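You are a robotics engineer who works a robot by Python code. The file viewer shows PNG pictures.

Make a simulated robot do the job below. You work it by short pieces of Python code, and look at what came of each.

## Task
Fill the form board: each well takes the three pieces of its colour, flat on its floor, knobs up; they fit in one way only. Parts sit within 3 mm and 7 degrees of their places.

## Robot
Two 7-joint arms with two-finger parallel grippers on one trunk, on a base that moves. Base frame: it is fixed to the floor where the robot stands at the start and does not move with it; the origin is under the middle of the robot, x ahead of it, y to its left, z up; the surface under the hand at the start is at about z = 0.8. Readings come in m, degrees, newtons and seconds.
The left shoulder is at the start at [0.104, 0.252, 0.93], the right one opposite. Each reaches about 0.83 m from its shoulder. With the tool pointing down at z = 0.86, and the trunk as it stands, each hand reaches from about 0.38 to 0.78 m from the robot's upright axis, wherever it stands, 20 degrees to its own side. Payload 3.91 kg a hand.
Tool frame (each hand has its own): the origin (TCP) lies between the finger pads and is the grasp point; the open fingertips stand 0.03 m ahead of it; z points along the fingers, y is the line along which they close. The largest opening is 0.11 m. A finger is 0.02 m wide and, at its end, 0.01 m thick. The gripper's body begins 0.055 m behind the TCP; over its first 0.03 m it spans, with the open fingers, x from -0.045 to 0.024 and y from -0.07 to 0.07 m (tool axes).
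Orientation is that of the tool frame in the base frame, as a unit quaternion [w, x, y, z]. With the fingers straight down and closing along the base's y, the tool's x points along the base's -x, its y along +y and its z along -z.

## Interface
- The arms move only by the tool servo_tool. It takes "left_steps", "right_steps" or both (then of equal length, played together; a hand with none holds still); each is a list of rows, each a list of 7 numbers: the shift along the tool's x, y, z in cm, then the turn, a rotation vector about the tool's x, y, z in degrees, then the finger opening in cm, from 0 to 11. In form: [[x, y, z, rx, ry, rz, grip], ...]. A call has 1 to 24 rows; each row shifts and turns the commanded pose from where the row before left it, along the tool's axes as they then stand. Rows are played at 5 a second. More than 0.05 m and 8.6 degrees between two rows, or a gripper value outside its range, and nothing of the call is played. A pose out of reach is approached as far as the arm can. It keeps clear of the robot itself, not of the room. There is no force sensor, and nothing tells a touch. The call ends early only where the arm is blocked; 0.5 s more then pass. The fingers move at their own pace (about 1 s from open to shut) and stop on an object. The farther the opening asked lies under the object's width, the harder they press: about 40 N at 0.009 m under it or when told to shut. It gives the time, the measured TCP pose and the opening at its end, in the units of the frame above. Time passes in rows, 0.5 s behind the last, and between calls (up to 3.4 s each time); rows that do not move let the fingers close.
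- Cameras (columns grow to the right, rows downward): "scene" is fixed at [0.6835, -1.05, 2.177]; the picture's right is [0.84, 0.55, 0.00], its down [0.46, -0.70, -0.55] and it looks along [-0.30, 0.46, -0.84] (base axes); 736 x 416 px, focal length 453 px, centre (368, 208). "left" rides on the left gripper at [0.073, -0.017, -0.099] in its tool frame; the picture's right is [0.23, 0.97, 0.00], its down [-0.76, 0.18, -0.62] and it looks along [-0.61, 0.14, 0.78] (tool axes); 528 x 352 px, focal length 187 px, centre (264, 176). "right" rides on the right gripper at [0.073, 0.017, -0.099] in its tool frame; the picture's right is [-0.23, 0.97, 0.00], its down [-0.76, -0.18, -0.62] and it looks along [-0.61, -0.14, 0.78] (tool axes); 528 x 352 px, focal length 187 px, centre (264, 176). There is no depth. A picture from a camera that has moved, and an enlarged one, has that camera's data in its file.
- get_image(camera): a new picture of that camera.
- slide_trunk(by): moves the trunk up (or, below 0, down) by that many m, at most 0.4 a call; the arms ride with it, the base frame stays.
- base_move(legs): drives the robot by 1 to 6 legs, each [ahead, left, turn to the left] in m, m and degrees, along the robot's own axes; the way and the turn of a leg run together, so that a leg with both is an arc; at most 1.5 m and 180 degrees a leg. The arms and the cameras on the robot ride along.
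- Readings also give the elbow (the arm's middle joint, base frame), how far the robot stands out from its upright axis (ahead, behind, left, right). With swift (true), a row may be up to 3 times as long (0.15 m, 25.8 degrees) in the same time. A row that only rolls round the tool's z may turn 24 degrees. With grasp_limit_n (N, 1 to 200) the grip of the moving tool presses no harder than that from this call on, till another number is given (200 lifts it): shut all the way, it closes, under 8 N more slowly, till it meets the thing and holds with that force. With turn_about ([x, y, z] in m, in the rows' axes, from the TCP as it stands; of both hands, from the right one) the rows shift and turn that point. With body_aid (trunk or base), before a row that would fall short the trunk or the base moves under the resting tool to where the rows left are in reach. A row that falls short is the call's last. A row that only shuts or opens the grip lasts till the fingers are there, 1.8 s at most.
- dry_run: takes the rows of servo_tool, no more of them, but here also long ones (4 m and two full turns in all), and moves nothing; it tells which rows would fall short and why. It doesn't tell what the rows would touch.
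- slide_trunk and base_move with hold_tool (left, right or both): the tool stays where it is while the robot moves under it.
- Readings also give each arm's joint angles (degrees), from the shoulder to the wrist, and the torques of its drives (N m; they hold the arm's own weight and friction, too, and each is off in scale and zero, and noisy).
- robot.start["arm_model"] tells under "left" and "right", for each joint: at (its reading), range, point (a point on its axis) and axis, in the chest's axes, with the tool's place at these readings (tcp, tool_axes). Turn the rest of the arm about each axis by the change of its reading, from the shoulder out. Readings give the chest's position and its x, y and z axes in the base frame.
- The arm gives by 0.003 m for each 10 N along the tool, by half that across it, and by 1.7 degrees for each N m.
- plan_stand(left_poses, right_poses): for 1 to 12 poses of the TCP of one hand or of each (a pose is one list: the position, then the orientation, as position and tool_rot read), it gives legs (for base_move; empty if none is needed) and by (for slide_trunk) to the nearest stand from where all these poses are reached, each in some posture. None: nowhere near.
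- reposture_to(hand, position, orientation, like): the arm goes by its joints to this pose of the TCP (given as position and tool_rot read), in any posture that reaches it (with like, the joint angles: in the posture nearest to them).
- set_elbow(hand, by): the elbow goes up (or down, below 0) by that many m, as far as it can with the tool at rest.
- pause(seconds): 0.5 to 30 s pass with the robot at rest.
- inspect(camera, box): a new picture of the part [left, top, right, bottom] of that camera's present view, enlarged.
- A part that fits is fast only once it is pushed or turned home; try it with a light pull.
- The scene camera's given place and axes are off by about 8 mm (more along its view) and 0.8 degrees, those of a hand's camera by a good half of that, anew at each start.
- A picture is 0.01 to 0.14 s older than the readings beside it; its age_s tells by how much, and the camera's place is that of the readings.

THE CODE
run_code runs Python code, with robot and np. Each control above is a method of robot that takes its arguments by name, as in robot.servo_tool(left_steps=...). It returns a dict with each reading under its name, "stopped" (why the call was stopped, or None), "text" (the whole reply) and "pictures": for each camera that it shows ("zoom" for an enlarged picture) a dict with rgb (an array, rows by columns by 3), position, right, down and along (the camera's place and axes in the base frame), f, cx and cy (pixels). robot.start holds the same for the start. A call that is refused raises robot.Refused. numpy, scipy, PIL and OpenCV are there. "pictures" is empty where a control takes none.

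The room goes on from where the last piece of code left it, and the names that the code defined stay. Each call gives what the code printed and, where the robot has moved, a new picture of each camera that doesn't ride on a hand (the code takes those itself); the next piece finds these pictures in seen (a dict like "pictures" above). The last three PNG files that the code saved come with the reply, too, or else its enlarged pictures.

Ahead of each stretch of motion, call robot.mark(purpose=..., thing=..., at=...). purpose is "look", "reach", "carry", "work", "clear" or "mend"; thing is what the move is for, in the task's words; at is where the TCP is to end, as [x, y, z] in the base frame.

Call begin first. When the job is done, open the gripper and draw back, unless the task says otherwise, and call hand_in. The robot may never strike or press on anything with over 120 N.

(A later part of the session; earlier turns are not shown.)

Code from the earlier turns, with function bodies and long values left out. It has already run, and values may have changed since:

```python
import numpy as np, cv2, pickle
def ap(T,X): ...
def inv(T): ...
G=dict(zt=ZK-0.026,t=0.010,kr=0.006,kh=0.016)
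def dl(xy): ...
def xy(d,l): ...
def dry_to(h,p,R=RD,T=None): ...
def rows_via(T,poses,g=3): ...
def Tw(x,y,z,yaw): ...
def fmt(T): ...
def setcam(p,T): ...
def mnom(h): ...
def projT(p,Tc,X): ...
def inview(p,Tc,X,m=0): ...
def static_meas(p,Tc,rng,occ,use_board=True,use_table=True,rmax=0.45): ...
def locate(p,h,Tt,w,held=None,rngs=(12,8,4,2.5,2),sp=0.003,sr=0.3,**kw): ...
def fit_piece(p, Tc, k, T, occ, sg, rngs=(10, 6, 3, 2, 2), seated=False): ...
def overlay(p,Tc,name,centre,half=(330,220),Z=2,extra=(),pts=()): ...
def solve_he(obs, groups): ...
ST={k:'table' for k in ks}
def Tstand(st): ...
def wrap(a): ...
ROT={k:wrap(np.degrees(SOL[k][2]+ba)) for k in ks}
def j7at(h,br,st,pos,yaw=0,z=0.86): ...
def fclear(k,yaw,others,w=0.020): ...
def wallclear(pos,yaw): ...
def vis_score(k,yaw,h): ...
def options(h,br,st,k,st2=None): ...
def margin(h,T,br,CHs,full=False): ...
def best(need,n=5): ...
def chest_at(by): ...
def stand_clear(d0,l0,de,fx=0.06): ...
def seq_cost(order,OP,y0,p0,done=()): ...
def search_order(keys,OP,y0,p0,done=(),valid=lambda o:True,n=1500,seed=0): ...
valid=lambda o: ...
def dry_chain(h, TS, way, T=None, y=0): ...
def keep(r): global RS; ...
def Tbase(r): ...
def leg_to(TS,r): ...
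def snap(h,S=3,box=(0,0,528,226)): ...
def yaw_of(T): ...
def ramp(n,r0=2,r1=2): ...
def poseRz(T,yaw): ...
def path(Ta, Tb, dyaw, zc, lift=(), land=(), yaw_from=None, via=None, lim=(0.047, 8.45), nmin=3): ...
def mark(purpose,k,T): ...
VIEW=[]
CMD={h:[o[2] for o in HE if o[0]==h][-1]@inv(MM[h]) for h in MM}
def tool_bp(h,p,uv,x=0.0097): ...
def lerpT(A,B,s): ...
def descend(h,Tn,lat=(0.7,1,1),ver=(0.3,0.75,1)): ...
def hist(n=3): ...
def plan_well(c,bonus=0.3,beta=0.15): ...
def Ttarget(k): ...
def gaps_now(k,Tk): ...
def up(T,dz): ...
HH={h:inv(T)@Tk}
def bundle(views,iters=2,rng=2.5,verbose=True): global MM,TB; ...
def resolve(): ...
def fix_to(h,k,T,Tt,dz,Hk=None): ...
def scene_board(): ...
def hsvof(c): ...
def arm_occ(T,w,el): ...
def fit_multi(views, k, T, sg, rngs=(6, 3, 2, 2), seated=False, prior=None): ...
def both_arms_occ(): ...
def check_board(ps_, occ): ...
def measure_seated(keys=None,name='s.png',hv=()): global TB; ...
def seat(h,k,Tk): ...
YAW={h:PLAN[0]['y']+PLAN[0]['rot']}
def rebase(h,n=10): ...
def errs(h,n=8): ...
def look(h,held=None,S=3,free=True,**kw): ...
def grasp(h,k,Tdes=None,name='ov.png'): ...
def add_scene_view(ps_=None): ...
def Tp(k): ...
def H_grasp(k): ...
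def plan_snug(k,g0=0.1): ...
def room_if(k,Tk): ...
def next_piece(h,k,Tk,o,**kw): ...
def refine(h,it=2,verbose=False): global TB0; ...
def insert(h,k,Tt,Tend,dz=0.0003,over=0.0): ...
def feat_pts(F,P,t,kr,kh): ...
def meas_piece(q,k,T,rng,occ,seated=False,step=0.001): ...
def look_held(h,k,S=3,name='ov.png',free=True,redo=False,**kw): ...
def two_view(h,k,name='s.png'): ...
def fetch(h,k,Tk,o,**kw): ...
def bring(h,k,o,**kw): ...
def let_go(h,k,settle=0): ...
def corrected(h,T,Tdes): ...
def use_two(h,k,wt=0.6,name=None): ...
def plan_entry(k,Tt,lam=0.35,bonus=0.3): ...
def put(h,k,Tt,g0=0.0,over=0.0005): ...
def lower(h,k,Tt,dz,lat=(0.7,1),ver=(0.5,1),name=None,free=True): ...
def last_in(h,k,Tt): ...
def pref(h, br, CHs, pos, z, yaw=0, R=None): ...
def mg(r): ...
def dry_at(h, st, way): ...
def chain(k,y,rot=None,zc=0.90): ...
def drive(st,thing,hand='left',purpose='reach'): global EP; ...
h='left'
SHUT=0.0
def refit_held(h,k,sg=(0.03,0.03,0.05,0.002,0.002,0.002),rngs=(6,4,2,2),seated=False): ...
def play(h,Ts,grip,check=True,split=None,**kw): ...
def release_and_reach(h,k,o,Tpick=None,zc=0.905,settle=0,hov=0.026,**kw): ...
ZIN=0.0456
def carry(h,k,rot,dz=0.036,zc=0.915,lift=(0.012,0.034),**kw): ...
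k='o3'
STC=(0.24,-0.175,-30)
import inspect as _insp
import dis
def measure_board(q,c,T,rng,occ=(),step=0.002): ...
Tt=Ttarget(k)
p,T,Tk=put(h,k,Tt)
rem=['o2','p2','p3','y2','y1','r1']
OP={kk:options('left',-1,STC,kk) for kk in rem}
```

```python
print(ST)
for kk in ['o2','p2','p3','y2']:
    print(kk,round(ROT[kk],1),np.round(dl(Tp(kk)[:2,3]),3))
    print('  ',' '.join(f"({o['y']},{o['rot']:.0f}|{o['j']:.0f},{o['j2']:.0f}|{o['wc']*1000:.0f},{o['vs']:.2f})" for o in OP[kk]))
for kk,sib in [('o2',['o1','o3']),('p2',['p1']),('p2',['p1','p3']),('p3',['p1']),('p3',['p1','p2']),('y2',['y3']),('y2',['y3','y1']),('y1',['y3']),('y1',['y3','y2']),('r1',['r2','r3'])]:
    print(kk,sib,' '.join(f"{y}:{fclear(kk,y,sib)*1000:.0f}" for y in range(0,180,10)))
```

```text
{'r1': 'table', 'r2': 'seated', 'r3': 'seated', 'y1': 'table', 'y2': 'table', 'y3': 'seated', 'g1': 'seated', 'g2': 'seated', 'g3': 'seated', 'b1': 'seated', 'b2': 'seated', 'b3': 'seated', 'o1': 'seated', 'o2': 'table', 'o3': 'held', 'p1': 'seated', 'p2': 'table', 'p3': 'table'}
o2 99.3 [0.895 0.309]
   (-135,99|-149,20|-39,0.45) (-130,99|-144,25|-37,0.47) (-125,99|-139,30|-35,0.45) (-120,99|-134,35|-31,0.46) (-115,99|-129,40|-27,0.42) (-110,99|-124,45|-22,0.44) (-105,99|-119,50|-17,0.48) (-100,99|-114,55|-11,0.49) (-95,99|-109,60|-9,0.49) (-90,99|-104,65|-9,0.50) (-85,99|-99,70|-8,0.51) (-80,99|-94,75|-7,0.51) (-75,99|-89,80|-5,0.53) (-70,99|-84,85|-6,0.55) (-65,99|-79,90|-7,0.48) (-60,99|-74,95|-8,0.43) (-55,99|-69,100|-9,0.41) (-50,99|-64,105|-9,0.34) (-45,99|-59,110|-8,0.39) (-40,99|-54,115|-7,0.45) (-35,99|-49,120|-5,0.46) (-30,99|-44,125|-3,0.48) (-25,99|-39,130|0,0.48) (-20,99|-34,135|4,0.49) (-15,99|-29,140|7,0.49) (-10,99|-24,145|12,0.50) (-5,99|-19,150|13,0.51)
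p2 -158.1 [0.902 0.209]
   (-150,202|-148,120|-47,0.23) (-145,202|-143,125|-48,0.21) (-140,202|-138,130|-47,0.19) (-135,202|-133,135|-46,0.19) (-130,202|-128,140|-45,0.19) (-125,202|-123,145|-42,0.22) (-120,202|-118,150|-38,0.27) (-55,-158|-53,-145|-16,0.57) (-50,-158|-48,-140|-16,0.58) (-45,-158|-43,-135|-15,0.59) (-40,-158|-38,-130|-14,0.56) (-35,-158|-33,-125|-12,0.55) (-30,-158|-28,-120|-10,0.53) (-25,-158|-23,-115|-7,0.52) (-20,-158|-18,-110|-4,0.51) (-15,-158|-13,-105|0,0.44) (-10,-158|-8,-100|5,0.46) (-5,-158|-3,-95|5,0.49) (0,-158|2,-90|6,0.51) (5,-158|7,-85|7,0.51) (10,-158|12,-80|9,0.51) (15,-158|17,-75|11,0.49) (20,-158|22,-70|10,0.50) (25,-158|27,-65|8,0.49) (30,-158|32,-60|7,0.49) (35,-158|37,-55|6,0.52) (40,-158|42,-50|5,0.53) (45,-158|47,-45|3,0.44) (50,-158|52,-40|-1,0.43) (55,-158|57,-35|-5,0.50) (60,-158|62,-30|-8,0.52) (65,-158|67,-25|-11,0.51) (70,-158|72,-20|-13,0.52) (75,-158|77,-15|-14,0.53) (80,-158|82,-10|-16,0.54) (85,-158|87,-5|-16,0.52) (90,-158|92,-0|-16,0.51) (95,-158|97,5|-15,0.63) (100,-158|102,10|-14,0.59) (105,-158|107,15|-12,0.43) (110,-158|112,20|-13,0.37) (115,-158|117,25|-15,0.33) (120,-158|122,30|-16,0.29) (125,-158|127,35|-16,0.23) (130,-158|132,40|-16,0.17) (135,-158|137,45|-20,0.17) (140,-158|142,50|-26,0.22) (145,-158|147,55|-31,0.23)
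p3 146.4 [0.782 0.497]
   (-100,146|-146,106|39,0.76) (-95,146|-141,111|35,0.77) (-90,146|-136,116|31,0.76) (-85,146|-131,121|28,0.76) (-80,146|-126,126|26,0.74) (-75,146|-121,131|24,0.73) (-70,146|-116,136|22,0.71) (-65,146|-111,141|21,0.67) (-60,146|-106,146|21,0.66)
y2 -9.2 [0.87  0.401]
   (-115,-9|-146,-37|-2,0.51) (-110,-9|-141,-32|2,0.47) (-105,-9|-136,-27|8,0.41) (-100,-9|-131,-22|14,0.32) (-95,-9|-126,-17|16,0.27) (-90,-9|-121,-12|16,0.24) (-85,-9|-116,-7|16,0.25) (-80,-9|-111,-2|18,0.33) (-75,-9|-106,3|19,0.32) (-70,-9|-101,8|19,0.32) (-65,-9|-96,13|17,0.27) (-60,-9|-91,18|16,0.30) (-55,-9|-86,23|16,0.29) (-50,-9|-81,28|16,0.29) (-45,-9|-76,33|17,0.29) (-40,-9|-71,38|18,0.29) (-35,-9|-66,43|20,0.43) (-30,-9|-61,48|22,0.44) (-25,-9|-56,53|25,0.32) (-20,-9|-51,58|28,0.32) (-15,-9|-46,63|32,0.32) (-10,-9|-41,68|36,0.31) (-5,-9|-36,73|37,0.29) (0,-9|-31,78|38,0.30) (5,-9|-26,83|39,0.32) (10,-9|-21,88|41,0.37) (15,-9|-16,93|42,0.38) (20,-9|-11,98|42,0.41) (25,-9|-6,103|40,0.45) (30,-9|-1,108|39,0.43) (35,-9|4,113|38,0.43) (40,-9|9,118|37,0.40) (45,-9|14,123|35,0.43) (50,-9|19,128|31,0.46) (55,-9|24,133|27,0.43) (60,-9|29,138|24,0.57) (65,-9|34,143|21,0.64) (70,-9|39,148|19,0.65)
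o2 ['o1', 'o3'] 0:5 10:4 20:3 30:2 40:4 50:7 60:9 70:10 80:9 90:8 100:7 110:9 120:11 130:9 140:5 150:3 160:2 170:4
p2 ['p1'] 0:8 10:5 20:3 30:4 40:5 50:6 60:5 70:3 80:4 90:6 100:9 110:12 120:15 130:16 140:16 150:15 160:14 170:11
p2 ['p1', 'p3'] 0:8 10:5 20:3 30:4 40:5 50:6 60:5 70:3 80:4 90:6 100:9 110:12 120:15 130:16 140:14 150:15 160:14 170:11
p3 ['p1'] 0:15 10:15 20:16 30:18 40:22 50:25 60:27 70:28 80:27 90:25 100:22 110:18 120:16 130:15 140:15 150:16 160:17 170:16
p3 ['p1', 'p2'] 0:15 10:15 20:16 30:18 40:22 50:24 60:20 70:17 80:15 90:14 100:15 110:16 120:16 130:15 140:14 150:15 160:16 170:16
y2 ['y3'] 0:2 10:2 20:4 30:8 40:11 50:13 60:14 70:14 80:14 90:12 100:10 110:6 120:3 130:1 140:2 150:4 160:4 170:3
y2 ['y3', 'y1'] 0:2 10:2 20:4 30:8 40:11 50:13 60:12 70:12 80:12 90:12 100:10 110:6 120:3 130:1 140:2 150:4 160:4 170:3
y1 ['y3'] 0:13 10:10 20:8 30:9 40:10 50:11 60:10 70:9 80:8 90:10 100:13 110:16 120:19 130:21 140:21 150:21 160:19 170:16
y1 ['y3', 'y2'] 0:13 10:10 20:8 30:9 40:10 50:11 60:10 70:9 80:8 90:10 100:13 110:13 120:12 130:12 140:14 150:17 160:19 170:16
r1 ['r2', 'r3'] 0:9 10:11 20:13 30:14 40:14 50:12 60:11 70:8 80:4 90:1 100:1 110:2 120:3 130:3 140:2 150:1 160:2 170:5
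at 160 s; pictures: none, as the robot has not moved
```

```python
v=VIEW[-1]; print(v['p'].keys(), v['p']['rgb'].shape)
pf=robot.get_image(camera='left')['pictures']['left']
Tc=v['Cam']
im=cv2.resize(pf['rgb'],None,fx=2.5,fy=2.5,interpolation=cv2.INTER_CUBIC)
for d_,col in [(0.95,(255,0,0)),(0.96,(0,255,255)),(0.97,(0,255,0))]:
    X=np.array([[*xy(d_,l_),0.7983] for l_ in np.arange(-0.7,0.1,0.02)])
    uv=projT(pf,Tc,X)
    for u in uv:
        if np.all(np.isfinite(u)) and abs(u).max()<2000: cv2.circle(im,(int((u[0]+.5)*2.5),int((u[1]+.5)*2.5)),1,col,-1)
from PIL import Image
Image.fromarray(im).save('w1.png')
z=robot.inspect(camera='scene',box=[540,60,700,320])['pictures']['zoom']
Image.fromarray(z['rgb']).save('w2.png')
print(z['rgb'].shape)
dis.dis(wallclear)
```

```text
dict_keys(['position', 'right', 'down', 'along', 'rgb', 'f', 'cx', 'cy']) (678, 1584, 3)
(416, 736, 3)
 12           RESUME                   0

 13           LOAD_GLOBAL              0 (np)
              LOAD_ATTR                3 (array + NULL|self)
              LOAD_CONST               1 (0.1)
              LOAD_CONST               2 (0.035)
              BUILD_LIST               2
              LOAD_CONST               1 (0.1)
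              LOAD_CONST               3 (-0.035)
              BUILD_LIST               2
              LOAD_CONST               4 (0.025)
              LOAD_CONST               5 (0.07)
              BUILD_LIST               2
              LOAD_CONST               4 (0.025)
              LOAD_CONST               6 (-0.07)
              BUILD_LIST               2
              LOAD_CONST               7 (-0.025)
              LOAD_CONST               5 (0.07)
              BUILD_LIST               2
              LOAD_CONST               7 (-0.025)
              LOAD_CONST               6 (-0.07)
              BUILD_LIST               2
              LOAD_CONST               8 (-0.047)
              LOAD_CONST               4 (0.025)
              BUILD_LIST               2
              LOAD_CONST               8 (-0.047)
              LOAD_CONST               7 (-0.025)
              BUILD_LIST               2
              BUILD_LIST               8
              CALL                     1
              STORE_FAST               2 (pts)

 14           LOAD_CONST               9 (0.96)
              LOAD_GLOBAL              5 (dl + NULL)
              LOAD_FAST                0 (pos)
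              LOAD_CONST               0 (None)
              LOAD_CONST              10 (2)
              BINARY_SLICE
              LOAD_FAST                2 (pts)
              LOAD_CONST              11 (-1)
              LOAD_CONST              12 (1)
              BUILD_LIST               2
              BINARY_OP                5 (*)
              LOAD_GLOBAL              7 (R2 + NULL)
              LOAD_GLOBAL              0 (np)
              LOAD_ATTR                9 (radians + NULL|self)
              LOAD_FAST                1 (yaw)
              CALL                     1
              CALL                     1
              LOAD_ATTR               10 (T)
              BINARY_OP                4 (@)
              BINARY_OP                0 (+)
              CALL                     1
              LOAD_CONST               0 (None)
              LOAD_CONST               0 (None)
              BUILD_SLICE              2
              LOAD_CONST              13 (0)
              BUILD_TUPLE              2
              BINARY_SUBSCR
              LOAD_ATTR               13 (max + NULL|self)
              CALL                     0
              BINARY_OP               10 (-)
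              RETURN_VALUE
at 160 s; pictures: w1.png, w2.png
```

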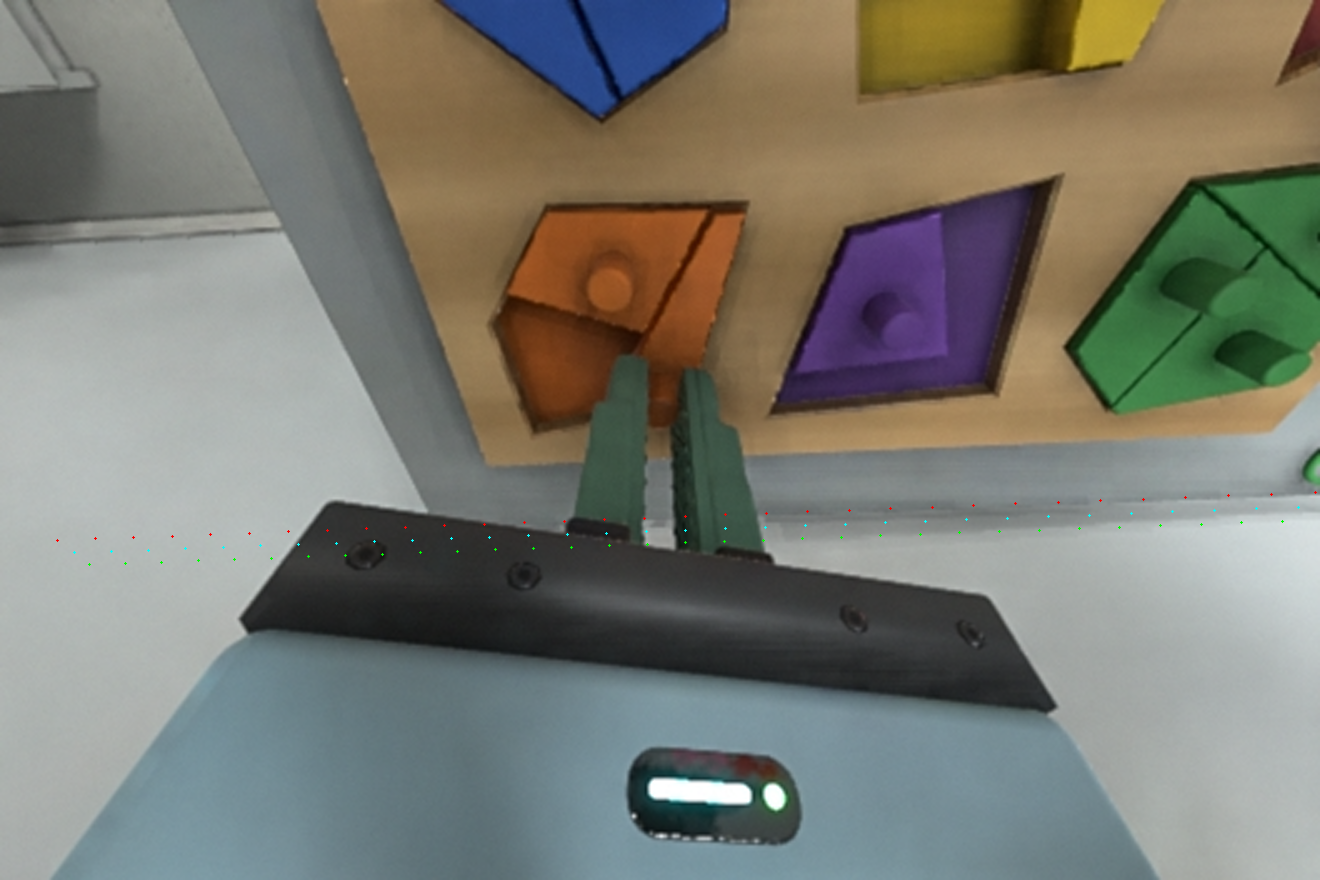

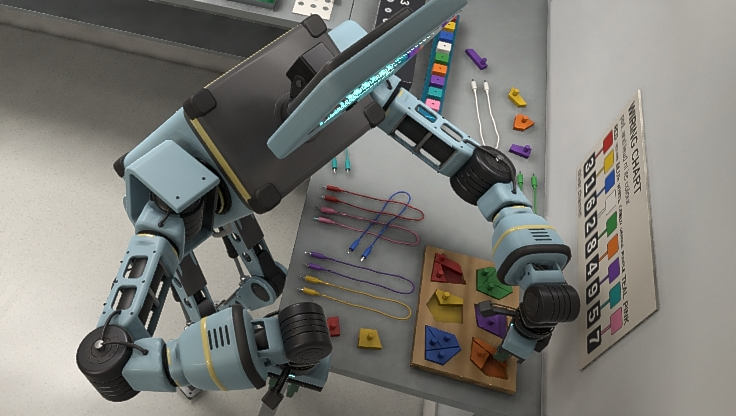

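```python
pc=setcam(dict(pf),Tc) if False else None
def bpT(p,Tc,u,v,z):
    r=np.array([(u-p['cx'])/p['f'],(v-p['cy'])/p['f'],1.]); r=Tc[:3,:3]@r; C=Tc[:3,3]
    return C+r*(z-C[2])/r[2]
print(projT(pf,Tc,np.array([bpT(pf,Tc,100,90,0)])))
zz=robot.inspect(camera='left',box=[0,60,130,120])['pictures']['zoom']
Image.fromarray(zz['rgb']).save('w1.png')
for (u,v_) in [(10,225),(270,212)]: print('skirt foot',dl(bpT(pf,Tc,u/2.5,v_/2.5,0)[:2]))
for (u,v_) in [(10,246),(270,232)]: print('skirt top',[np.round(dl(bpT(pf,Tc,u/2.5,v_/2.5,z_)[:2]),3) for z_ in (0.06,0.08,0.1)])
for (u,v_) in [(900,507),(1200,497)]: print('table edge',dl(bpT(pf,Tc,u/2.5,v_/2.5,0.7983)[:2]))
print(zz['rgb'].shape)
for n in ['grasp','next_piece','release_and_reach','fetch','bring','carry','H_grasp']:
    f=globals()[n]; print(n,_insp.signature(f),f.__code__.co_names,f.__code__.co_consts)
```

```text
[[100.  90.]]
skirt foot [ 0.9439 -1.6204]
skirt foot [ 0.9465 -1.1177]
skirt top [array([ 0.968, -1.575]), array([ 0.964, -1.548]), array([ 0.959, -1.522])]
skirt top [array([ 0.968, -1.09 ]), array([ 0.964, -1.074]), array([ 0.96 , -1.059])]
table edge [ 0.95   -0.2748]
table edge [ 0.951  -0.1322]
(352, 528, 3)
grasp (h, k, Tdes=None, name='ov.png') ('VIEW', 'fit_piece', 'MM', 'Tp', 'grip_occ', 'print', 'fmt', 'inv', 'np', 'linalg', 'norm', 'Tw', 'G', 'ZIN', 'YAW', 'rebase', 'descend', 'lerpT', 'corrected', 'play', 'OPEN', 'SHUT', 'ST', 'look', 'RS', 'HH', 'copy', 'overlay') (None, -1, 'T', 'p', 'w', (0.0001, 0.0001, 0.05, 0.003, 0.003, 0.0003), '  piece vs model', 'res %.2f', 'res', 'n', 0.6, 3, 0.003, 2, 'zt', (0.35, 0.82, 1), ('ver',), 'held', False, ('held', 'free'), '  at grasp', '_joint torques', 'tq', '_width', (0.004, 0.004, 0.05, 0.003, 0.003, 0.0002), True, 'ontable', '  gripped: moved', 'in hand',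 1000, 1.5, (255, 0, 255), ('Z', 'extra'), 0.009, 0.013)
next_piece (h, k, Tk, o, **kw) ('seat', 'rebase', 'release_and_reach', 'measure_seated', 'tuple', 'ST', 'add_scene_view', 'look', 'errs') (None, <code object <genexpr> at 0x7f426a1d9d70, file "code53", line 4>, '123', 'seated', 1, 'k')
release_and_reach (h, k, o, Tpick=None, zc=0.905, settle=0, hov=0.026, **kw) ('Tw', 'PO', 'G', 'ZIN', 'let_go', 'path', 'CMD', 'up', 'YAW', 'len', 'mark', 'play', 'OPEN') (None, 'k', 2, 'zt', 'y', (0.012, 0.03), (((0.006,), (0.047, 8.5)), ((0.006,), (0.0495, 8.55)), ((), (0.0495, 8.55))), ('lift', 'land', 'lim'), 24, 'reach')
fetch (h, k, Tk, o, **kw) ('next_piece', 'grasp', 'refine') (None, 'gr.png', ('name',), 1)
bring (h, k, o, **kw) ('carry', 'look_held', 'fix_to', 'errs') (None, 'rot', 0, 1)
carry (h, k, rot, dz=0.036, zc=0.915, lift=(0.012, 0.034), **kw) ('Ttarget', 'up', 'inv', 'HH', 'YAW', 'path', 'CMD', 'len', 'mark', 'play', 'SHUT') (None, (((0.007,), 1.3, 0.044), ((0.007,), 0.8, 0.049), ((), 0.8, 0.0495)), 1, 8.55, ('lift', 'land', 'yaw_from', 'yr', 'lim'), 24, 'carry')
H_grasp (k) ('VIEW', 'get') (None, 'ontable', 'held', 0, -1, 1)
at 160 s; pictures: w1.png
```

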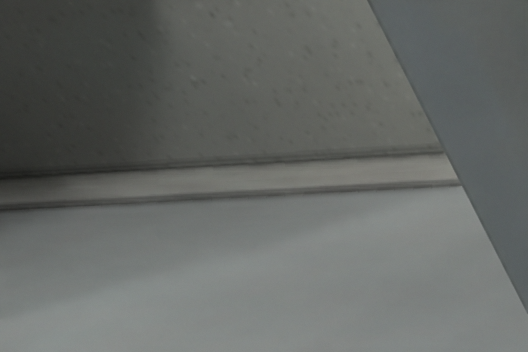

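```python
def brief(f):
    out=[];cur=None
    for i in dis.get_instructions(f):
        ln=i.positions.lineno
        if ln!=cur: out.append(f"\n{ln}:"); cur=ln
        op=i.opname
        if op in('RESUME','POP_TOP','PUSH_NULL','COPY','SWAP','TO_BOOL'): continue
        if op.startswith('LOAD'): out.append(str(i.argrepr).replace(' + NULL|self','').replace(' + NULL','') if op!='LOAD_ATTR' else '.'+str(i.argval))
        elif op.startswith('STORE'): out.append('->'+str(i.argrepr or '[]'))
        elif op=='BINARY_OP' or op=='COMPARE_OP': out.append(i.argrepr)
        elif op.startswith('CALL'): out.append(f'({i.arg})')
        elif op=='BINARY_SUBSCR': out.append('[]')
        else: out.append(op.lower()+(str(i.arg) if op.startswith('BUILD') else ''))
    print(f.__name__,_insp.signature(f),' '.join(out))
brief(grasp); brief(path); brief(release_and_reach); brief(carry); brief(let_go)
am=robot.start['arm_model']['left']; print(am)
```

```text
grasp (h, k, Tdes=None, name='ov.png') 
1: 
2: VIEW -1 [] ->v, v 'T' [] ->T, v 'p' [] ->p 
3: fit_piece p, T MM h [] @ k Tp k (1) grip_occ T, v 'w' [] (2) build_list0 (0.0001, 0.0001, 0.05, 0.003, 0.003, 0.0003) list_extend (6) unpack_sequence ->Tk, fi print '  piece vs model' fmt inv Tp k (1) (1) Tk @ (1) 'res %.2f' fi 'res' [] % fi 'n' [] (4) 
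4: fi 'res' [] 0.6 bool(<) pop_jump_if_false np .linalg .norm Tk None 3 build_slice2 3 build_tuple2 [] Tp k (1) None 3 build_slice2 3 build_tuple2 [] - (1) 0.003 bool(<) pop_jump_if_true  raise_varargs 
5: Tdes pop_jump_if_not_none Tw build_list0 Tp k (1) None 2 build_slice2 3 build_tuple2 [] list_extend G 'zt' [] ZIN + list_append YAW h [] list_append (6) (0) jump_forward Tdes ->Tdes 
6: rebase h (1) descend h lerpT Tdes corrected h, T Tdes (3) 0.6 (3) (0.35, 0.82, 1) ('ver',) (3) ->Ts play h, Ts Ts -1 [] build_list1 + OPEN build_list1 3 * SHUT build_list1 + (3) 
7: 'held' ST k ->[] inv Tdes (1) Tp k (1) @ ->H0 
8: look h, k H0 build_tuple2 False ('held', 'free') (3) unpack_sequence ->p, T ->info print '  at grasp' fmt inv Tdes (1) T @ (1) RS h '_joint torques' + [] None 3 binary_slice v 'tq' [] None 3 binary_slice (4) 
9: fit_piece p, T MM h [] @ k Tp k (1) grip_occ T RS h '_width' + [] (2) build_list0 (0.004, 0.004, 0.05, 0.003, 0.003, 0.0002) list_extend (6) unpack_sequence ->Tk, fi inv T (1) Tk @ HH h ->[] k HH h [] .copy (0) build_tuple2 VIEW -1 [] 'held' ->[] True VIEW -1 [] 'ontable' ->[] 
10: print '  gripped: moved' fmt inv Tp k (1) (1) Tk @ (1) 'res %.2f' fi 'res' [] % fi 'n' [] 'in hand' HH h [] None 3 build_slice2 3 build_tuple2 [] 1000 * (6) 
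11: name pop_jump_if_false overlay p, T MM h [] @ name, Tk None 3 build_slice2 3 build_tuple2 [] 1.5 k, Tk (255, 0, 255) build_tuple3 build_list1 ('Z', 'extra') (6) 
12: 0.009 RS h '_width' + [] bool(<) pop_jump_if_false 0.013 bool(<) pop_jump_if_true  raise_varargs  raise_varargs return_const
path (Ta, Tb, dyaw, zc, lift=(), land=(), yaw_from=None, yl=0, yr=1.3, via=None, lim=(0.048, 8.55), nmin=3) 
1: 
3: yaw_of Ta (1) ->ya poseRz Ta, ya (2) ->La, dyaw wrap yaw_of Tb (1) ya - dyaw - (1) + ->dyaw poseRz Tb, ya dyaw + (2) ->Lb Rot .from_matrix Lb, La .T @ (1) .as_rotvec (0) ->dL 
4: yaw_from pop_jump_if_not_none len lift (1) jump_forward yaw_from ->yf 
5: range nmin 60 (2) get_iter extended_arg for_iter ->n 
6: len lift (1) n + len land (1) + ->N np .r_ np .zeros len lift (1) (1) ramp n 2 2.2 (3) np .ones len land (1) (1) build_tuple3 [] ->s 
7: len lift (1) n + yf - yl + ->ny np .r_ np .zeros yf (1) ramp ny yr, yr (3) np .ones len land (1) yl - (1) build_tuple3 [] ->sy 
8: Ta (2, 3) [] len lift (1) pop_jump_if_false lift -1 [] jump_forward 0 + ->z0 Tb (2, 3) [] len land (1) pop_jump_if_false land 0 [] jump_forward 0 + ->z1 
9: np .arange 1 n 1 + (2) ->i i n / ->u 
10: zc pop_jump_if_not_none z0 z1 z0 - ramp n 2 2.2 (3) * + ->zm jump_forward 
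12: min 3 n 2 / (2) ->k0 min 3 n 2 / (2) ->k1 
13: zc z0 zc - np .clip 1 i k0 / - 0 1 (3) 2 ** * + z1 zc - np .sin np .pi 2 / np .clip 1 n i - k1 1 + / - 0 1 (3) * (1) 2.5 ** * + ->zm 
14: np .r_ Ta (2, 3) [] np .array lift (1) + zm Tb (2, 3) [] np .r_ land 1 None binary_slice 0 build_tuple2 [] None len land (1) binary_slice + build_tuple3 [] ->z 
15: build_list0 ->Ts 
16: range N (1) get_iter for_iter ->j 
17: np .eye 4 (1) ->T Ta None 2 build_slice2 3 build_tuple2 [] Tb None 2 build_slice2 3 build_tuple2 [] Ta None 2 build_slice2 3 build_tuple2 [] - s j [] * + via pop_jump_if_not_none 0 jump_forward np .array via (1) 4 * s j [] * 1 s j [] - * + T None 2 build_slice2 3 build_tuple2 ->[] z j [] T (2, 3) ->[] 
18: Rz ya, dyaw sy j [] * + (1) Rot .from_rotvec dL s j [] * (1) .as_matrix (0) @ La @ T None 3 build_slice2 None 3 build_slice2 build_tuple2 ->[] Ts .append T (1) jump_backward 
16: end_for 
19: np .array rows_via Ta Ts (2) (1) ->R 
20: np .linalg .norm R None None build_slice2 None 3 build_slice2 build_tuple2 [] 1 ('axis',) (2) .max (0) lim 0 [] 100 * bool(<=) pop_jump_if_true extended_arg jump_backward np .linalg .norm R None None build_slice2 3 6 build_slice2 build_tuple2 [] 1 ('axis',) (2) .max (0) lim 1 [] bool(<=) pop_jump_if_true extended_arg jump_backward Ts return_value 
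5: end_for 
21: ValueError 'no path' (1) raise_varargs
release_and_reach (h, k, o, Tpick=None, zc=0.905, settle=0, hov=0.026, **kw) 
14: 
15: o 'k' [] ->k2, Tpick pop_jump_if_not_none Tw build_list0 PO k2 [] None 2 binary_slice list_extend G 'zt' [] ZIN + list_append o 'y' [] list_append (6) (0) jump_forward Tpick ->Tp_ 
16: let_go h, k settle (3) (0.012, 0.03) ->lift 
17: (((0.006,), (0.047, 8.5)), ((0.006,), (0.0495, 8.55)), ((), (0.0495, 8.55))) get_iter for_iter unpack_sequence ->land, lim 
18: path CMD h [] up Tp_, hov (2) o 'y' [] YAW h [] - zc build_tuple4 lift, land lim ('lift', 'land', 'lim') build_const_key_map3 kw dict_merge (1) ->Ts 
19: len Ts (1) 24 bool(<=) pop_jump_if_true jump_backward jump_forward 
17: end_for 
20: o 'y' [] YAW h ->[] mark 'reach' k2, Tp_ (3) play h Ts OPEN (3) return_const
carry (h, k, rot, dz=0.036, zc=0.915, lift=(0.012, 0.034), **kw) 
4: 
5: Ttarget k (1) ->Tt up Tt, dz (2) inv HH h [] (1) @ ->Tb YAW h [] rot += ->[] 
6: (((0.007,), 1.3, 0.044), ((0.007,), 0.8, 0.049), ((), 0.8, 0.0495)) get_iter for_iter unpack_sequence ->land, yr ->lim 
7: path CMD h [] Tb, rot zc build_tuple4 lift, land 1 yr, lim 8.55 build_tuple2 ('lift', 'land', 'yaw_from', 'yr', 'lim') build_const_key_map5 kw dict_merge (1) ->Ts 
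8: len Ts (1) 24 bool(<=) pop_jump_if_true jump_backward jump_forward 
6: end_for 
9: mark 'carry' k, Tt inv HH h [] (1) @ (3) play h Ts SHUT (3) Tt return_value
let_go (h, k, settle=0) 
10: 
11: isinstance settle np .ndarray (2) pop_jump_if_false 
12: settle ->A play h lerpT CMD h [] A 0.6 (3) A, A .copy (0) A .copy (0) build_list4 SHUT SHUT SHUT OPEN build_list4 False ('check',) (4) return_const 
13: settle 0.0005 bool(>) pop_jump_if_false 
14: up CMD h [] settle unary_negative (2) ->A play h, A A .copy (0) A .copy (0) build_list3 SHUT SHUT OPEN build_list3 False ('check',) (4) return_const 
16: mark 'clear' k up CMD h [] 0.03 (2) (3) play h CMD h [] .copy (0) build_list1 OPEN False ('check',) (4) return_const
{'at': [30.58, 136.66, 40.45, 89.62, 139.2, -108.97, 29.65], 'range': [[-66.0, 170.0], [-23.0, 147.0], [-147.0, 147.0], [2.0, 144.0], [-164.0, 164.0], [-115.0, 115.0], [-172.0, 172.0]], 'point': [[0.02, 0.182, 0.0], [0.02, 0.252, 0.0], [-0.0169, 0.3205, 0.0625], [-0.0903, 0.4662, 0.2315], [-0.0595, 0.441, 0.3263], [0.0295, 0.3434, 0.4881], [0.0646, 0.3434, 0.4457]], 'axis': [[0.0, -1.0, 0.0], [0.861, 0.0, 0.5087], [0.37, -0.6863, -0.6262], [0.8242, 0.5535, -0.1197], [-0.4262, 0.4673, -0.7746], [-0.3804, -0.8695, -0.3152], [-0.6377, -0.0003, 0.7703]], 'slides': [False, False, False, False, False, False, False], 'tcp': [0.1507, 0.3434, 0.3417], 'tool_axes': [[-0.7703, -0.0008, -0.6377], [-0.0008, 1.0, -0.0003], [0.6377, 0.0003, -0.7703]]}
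at 160 s; pictures: none, as the robot has not moved
```

```python
from scipy.spatial.transform import Rotation as Rot
def Ttr(x,y,z):
    T=np.eye(4); T[:3,3]=[x,y,z]; return T
def leaned(k,yaw,lean):
    T=Tw(*Tp(k)[:2,3],G['zt']+ZIN,yaw)
    L=np.eye(4); L[:3,:3]=Rot.from_rotvec([0,-np.radians(lean),0]).as_matrix()
    return up(T@Ttr(0,0,0.0262)@L@Ttr(0,0,-0.0262),0.009*np.sin(np.radians(abs(lean))))
GP=np.array([[x,y,z] for x in(-0.045,0.025) for y in(-0.07,0.07) for z in(-0.055,-0.13)]+[[0.10,y,z] for y in(-0.055,0.03) for z in(-0.07,-0.13)])
def wall3(T,W=0.958):
    X=ap(T,GP); d=np.array([dl(x[:2])[0] for x in X]); w=dl(ap(T,np.array([[0,0,-0.19]]))[0,:2])[0]+0.065
    return np.round([(W-d[:8].max())*1000,(W-d[8:].max())*1000,(W-w)*1000]).astype(int)
def showp(Ts):
    for T_ in Ts: print('  ',np.round(dl(T_[:2,3]),3),round(T_[2,3],4),round(yaw_of(T_),1),wall3(T_))
print('now',wall3(CMD[h]))
Tpk=leaned('o2',7,8); print(wall3(Tpk), dl(Tpk[:2,3]), Tpk[2,3])
Hk=inv(Tpk)@Tp('o2'); Tput=Ttarget('o2')@inv(Hk); print(wall3(Tput),yaw_of(Tput))
Ts=path(CMD[h],up(Tpk,0.026),7-YAW[h],0.905,lift=(0.012,0.03),land=(0.006,),lim=(0.047,8.5),via=-0.02*np.array([np.cos(np.radians(16.6)),np.sin(np.radians(16.6))]))
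showp(Ts)
brief(dry_to); brief(dry_chain); brief(play)
```

```text
now [ 33 183  30]
[ 19 169  28] [0.8909 0.3098] 0.8449166303087645
  plan o2 wall {'o2': 0.7, 'o3': 0.67} between {'o2o1': 1.13, 'o3o1': 1.36, 'o3o2': 0.96}
[35 50 40] 106.61780230490075
   [ 0.862 -0.386] 0.8671 0.7 [ 33 183  30]
   [ 0.862 -0.386] 0.8851 0.7 [ 33 183  30]
   [ 0.861 -0.375] 0.8962 0.9 [ 34 185  31]
   [ 0.859 -0.343] 0.9028 1.2 [ 37 188  35]
   [ 0.857 -0.299] 0.905 1.6 [ 40 191  39]
   [ 0.855 -0.255] 0.905 2.0 [ 43 193  42]
   [ 0.854 -0.211] 0.905 2.4 [ 45 195  45]
   [ 0.854 -0.168] 0.905 2.7 [ 46 197  47]
   [ 0.854 -0.124] 0.905 3.1 [ 46 197  48]
   [ 0.855 -0.08 ] 0.905 3.5 [ 46 197  49]
   [ 0.857 -0.036] 0.905 3.9 [ 46 197  49]
   [0.859 0.007] 0.905 4.2 [ 45 195  49]
   [0.862 0.051] 0.905 4.6 [ 43 194  47]
   [0.865 0.095] 0.905 5.0 [ 40 191  46]
   [0.869 0.139] 0.905 5.4 [ 37 188  43]
   [0.874 0.182] 0.905 5.7 [ 33 184  40]
   [0.879 0.226] 0.9025 6.1 [ 29 179  37]
   [0.885 0.27 ] 0.8932 6.5 [ 24 174  33]
   [0.889 0.3  ] 0.882 6.9 [ 20 171  29]
   [0.891 0.31 ] 0.8769 7.0 [ 19 169  28]
   [0.891 0.31 ] 0.8709 7.0 [ 19 169  28]
dry_to (h, p, R=array([[-1.,  0.,  0.],
       [ 0.,  1.,  0.],
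       [ 0.,  0., -1.]]), T=None) 
33: 
34: T pop_jump_if_not_none T0 h [] jump_forward T ->T 
35: list T None 3 build_slice2 None 3 build_slice2 build_tuple2 [] .T np .array p (1) T None 3 build_slice2 3 build_tuple2 [] - @ 100 * (1) list np .degrees Rot .from_matrix T None 3 build_slice2 None 3 build_slice2 build_tuple2 [] .T R @ (1) .as_rotvec (0) (1) (1) + 3 build_list1 + ->row 
36: robot .dry_run () build_map0 h '_steps' + row get_iter v build_list0 get_iter for_iter ->v float v (1) list_append jump_backward end_for ->v build_list1 build_map1 dict_merge (1) 'text' [] return_value 
None: 
36: ->v reraise
dry_chain (h, TS, way, T=None, y=0) 
32: 
34: T pop_jump_if_not_none TC h [] jump_forward T ->T build_list0 ->out np .degrees np .arctan2 TS (1, 0) [] TS (0, 0) [] (2) (1) ->hd, T None 3 build_slice2 3 build_tuple2 [] ->pos 
35: way get_iter for_iter ->w 
36: ap inv TS (1) np .array w None 3 binary_slice (1) (2) ->p, w 3 [] hd - ->yy int abs yy, y - (1) 170 // (1) 1 + ->n 
37: range 1 n 1 + (2) get_iter for_iter ->i, out .append Tw build_list0 pos, p pos - i * n / + list_extend y, yy y - i * n / + list_append (6) (0) (1) jump_backward end_for 
38: p, yy ->y, pos jump_backward 
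35: end_for 
39: robot .dry_run () build_map0 h '_steps' + rows_via T, out (2) build_map1 dict_merge (1) 'text' [] return_value
play (h, Ts, grip, check=True, split=None, **kw) 
2: 
3: rows_via CMD h [] Ts (2) ->rows np .broadcast_to grip len rows (1) (2) ->g 
4: zip rows, g (2) get_iter for_iter unpack_sequence ->r_, v float v (1) r_ 6 ->[] jump_backward end_for 
5: check pop_jump_if_false 
6: np .unique np .round np .linspace 0 len Ts (1) 1 - min 24 len Ts (1) (2) (3) (1) .astype int (1) (1) ->ii 
7: robot .dry_run () build_map0 h '_steps' + rows_via CMD h [] ii get_iter i build_list0 get_iter for_iter ->i, Ts i [] list_append jump_backward end_for ->i float g -1 [] (1) (3) build_map1 dict_merge (1) 'text' [] ->t 
8: 'every row' t contains_op pop_jump_if_false RuntimeError t (1) raise_varargs 
9: range 0 len rows (1) 24 (3) get_iter for_iter ->i 
10: keep robot .servo_tool () build_map0 h '_steps' + rows, i i 24 + binary_slice build_map1 dict_merge kw dict_merge (1) (1) ->r, Ts min i 24 + len rows (1) (2) 1 - [] .copy (0) CMD h ->[] 
11: r 'stopped' [] pop_jump_if_true jump_backward print r 'text' [] (1) RuntimeError 'stopped: ' str r 'stopped' [] (1) + (1) raise_varargs 
9: end_for 
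12: print '  %s %d rows t=%.1f w=%.4f j=%s el=%s chest z %.3f' h len rows (1) r 'time_s' [] r, h '_width' + [] np .round r, h '_joint angles' + [] (1) .astype int (1) r, h '_elbow' + [] r 'chest position' [] 2 [] build_tuple7 % (1) 
13: r return_value 
None: 
7: ->i reraise
at 160 s; pictures: none, as the robot has not moved
```

```python
def dry_seq(Ts):
    return robot.dry_run(**{h+'_steps':rows_via(CMD[h],Ts,2.0)})['text']
ND=np.array([np.cos(np.radians(16.6)),np.sin(np.radians(16.6))])
Tc2=path(Tpk,up(Tput,0.036),99.3,0.915,lift=(0.012,0.034),land=(0.007,),yaw_from=3,via=-0.03*ND,lim=(0.046,8.55))
showp(Tc2)
print(dry_seq(Ts[1::3]+[Tpk]+Tc2[1::2]+[Tput]))
```

```text
[0.891 0.31 ] 0.8569 7.0 [ 19 169  28]
   [0.891 0.31 ] 0.8789 7.0 [ 19 169  28]
   [0.889 0.299] 0.899 7.0 [ 21 172  30]
   [0.882 0.266] 0.911 9.3 [ 30 180  37]
   [0.874 0.223] 0.915 15.2 [ 45 192  45]
   [0.867 0.18 ] 0.915 21.2 [ 49 195  53]
   [0.86  0.136] 0.915 27.1 [ 49 195  59]
   [0.855 0.093] 0.915 33.0 [ 48 192  64]
   [0.85 0.05] 0.915 39.0 [ 47 188  67]
   [0.846 0.006] 0.915 44.9 [ 46 181  70]
   [ 0.843 -0.037] 0.915 50.9 [ 45 174  72]
   [ 0.841 -0.08 ] 0.915 56.8 [ 44 165  72]
   [ 0.84  -0.124] 0.915 62.7 [ 42 154  72]
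   [ 0.839 -0.167] 0.915 68.7 [ 41 142  70]
   [ 0.839 -0.21 ] 0.915 74.6 [ 40 130  68]
   [ 0.841 -0.254] 0.915 80.6 [ 38 116  64]
   [ 0.843 -0.297] 0.915 86.5 [ 37 101  60]
   [ 0.845 -0.34 ] 0.9136 92.5 [36 86 54]
   [ 0.849 -0.384] 0.9086 98.4 [34 70 48]
   [ 0.852 -0.413] 0.9026 104.3 [35 55 42]
   [ 0.853 -0.423] 0.8999 106.6 [35 50 40]
   [ 0.853 -0.423] 0.8929 106.6 [35 50 40]
every row is in reach
at 160 s; pictures: scene
```

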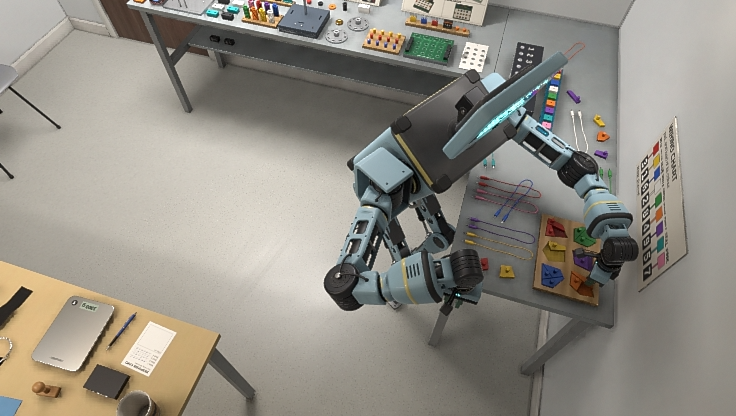

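```python
o=dict(k='o2',y=6,rot=ROT['o2'])
Tpk=leaned('o2',6,8)
k=next_piece(h,k,Tk,o,Tpick=Tpk,via=-0.02*ND)
print(k,wall3(VIEW[-1]['T']))
v=VIEW[-1]; overlay(v['p'],v['Cam'],'ov.png',Tp(k)[:3,3],Z=1.5)
```

```text
left 1 rows t=160.3 w=0.0206 j=[106  15 -72  58  71 -96  55] el=[0.7334, 0.1082, 1.0262] chest z 1.105
  left 21 rows t=164.8 w=0.0206 j=[ 88 104 -75  78 102 -68  -6] el=[0.4471, 0.459, 1.1291] chest z 1.105
  board shift mm 0.02 -0.03 deg 0.001 n=466
  o3 n=[206] res=[0.19] moved 0.08 -0.05 mm -0.26 deg | from nominal 0.55 0.65 mm 0.10 deg | free fit z [-0.42, -0.15] | {'wall': -0.0, 'o1': 2.07}
  o1 n=[177] res=[0.14] moved 0.16 0.09 mm 0.14 deg | from nominal -0.34 -0.24 mm 0.01 deg | free fit z [-0.39, -0.12] | {'wall': 0.39, 'o3': 1.99}
  look n=721 res=0.18 inl=0.81 | vs reading mm [0.12 0.15 0.13] deg [ 0.03 -0.    0.01]
   t=164.8 free actual-cmd mm [-3.01  0.74  0.91] deg [ 0.01 -0.09 -0.11]
o2 [ 21 171  31]
at 165 s; pictures: scene, s.png, ov.png
```

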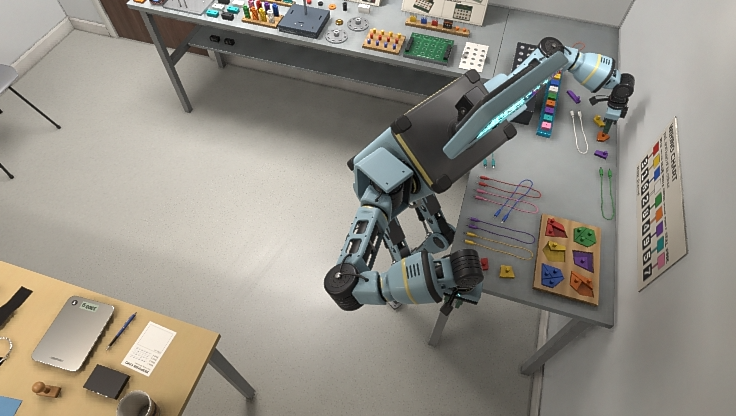

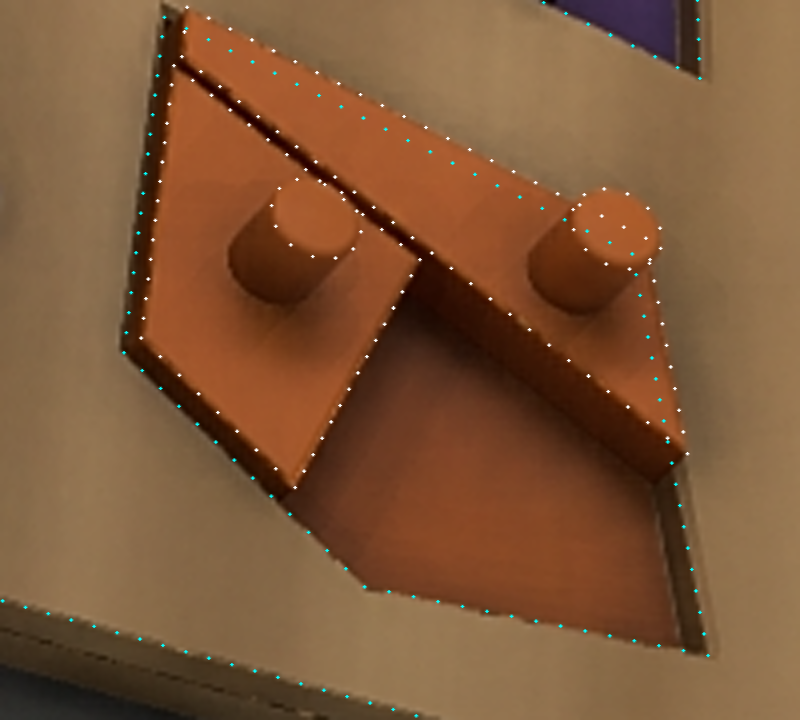

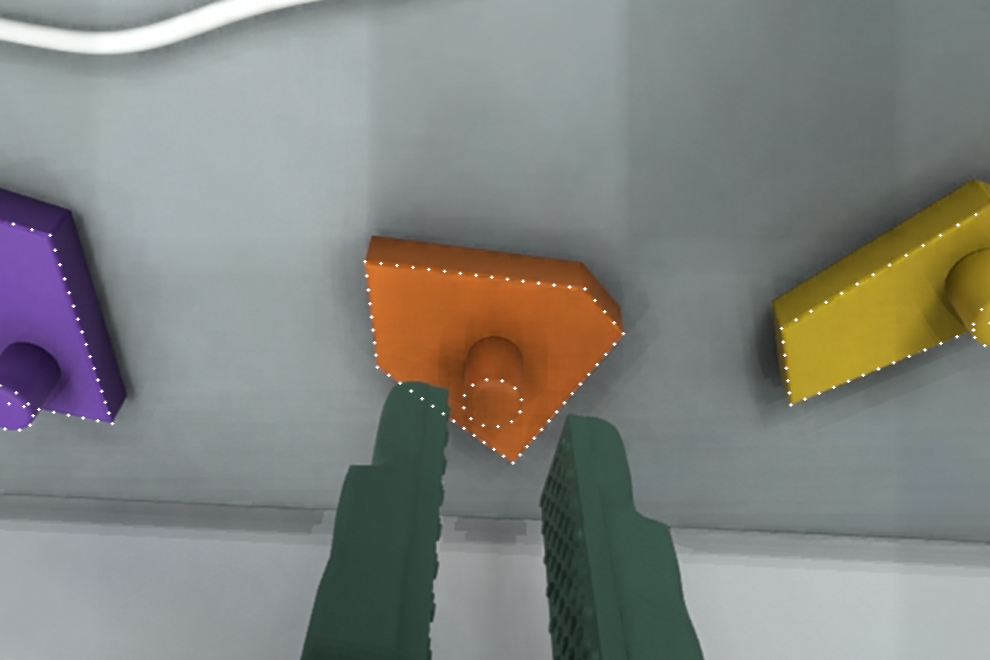

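```python
grasp(h,k,Tdes=Tpk,name='gr.png'); refine(h,1); print(wall3(VIEW[-1]['T']), fmt(HH[h]))
```

```text
piece vs model mm [-0.04 -0.04  0.12] deg [-0.    0.   -0.06] res 0.15 226
  left 4 rows t=166.2 w=0.0104 j=[ 87 102 -78  78 102 -64  -6] el=[0.4551, 0.4559, 1.1239] chest z 1.105
  look n=495 res=0.18 inl=0.77 | vs reading mm [ 0.6  -0.31  0.4 ] deg [-0.02  0.   -0.02]
  at grasp mm [ 0.   -0.96 -0.41] deg [-0.02 -0.11  0.09] [3.63, 10.14, 8.52] [3.32, 10.69, 8.77]
  gripped: moved mm [ 0.24 -1.21  0.03] deg [-0.02 -0.01  0.12] res 0.16 149 in hand [ 2.8453 -0.2881 47.0403]
play {'r': 0.82, 'y': 0.74, 'g': 0.76, 'b': 0.7, 'o': 0.79, 'p': 0.75}
  G {'zt': 798.32, 't': 10.69, 'kr': 5.89, 'kh': 15.52, 'hb': 18.7, 'hf': 11.11, 'ch': 0.74, 'cz': 0.95, 'hs': 11.96}
  in hand [ 2.865  -0.3234 47.0896]
[ 18 169  29] mm [ 2.87 -0.32 47.09] deg [   8.67 -171.69   -0.69]
at 166 s; pictures: scene, gr.png
```

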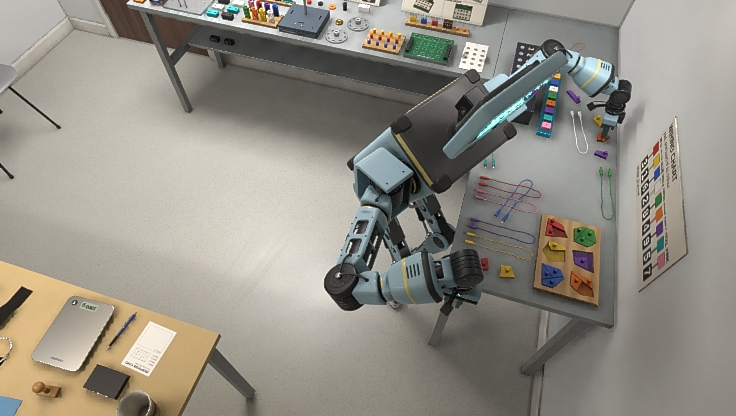

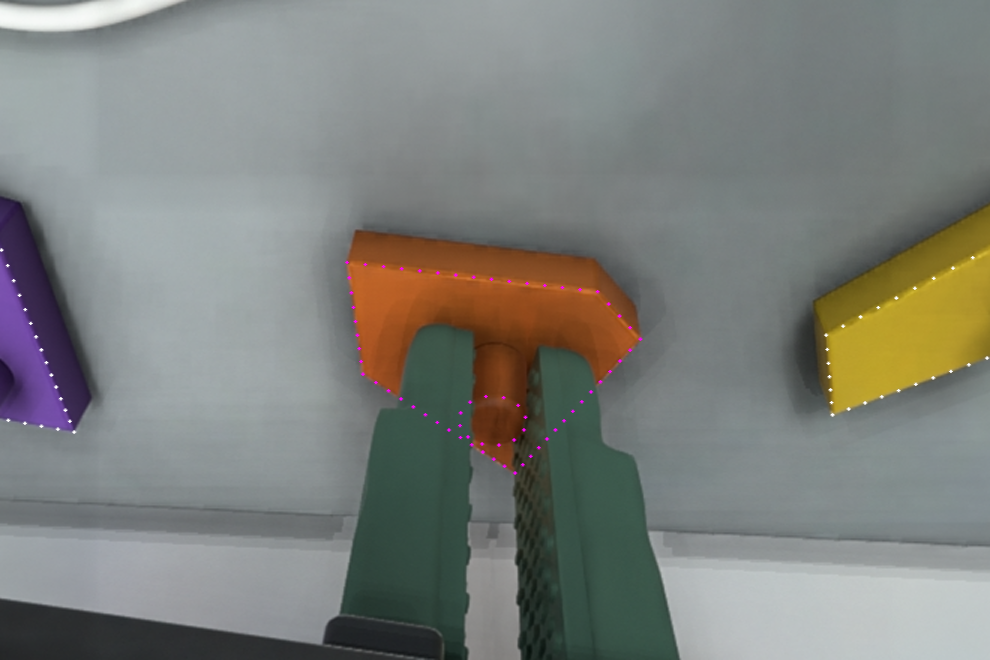

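```python
def bring2(h,k,o,dz=0.036,zc=0.915,lift=(0.012,0.034),yaw_from=1,via=None,minw=12,go=True,yl=0):
    Tt=Ttarget(k); Tb=up(Tt,dz)@inv(HH[h])
    for land,yr,lim in (((0.007,),1.3,0.044),((0.007,),0.8,0.049),((),0.8,0.0495)):
        Ts=path(CMD[h],Tb,o['rot'],zc,lift=lift,land=land,yaw_from=yaw_from,yr=yr,via=via,lim=(lim,8.55),yl=yl)
        if len(Ts)<=24: break
    w=np.array([wall3(T_) for T_ in Ts]); print('  rows',len(Ts),'wall',w.min(0))
    if not go: showp(Ts); return Tt
    assert w.min()>=minw
    YAW[h]+=o['rot']; mark('carry',k,Tt@inv(HH[h])); play(h,Ts,SHUT)
    p,T,Tk,info=look_held(h,k); fix_to(h,k,T,Tt,0); errs(h,1)
    return Tt
Tt=bring2(h,k,o,yaw_from=3,via=-0.03*ND)
```

```text
plan o2 wall {'o2': 0.72} between {'o2o1': 1.05, 'o3o2': 1.45}
  rows 23 wall [18 52 28]
  left 23 rows t=172.0 w=0.0104 j=[ 116    2  -79   38   75 -100  155] el=[0.7253, 0.0312, 1.0727] chest z 1.103
  look n=744 res=0.32 inl=0.79 | vs reading mm [1.3  1.08 0.12] deg [ 0.02  0.02 -0.08]
  in hand change mm [-0.13  0.06  0.01] deg [ 0.03 -0.09 -0.18] n 148 res 0.35 inl 0.86 gaps {'wall': -1.41, 'o1': 3.18, 'o3': 0.54, 'z': [37.18, 37.43]} tq [21.61, -0.19, 5.74, 1.43]
  off target mm [ 2.26  0.27 37.31] yaw -0.32 tilt [-0.24 -0.13]
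   t=172.0 free actual-cmd mm [2.08 0.35 1.29] deg [ 0.08 -0.25 -0.15]
at 172 s; pictures: scene, ov.png
```

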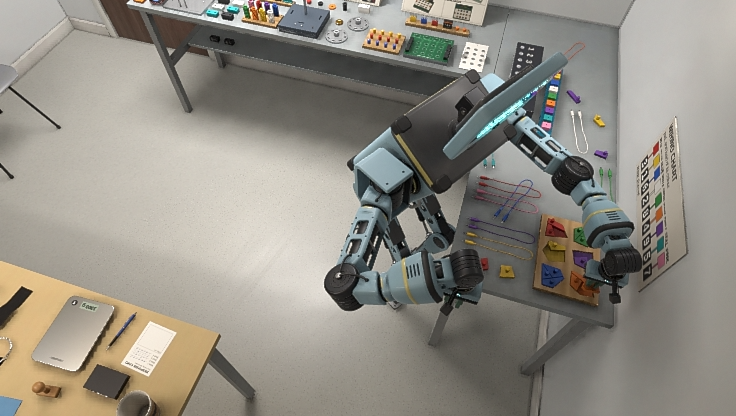

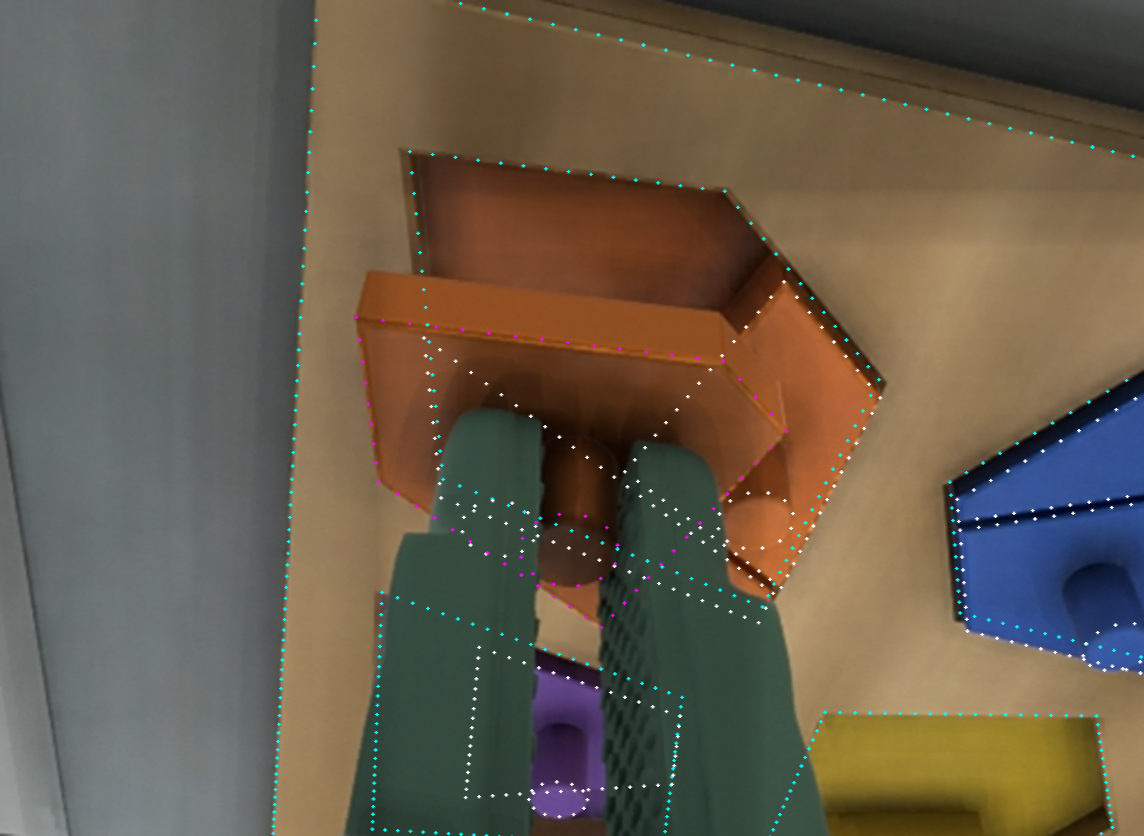

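```python
lower(h,k,Tt,0.014,lat=(0.7,1,1,1),ver=(0.3,0.7,0.92,1)); use_two(h,k,name='s2.png')
```

```text
off target mm [ 2.26  0.27 37.31] yaw -0.32 tilt [-0.24 -0.13]
  left 4 rows t=173.1 w=0.0104 j=[113   2 -79  39  74 -99 156] el=[0.7232, 0.0292, 1.0569] chest z 1.103
  look n=598 res=0.29 inl=0.77 | vs reading mm [ 0.49 -0.31 -0.04] deg [-0.    0.03 -0.11]
  in hand change mm [-0.02 -0.06  0.03] deg [0.01 0.04 0.11] n 146 res 0.27 inl 0.82 gaps {'wall': 0.48, 'o1': 0.95, 'o3': 1.89, 'z': [13.92, 14.18]} tq [20.95, 0.14, 5.41, 1.82]
  off target mm [-0.12 -0.41 14.03] yaw 0.23 tilt [-0.28  0.  ]
   t=173.1 free actual-cmd mm [ 1.31 -0.3   0.9 ] deg [-0.   -0.32 -0.02]
  two views [145, 59] [0.29, 0.14] mm [ 0.05  0.12 -0.16] deg [-0.04 -0.    0.01] {'wall': 0.46, 'o1': 0.81, 'o3': 1.89, 'z': [13.75, 14.05]}
at 173 s; pictures: scene, ov.png, s2.png
```

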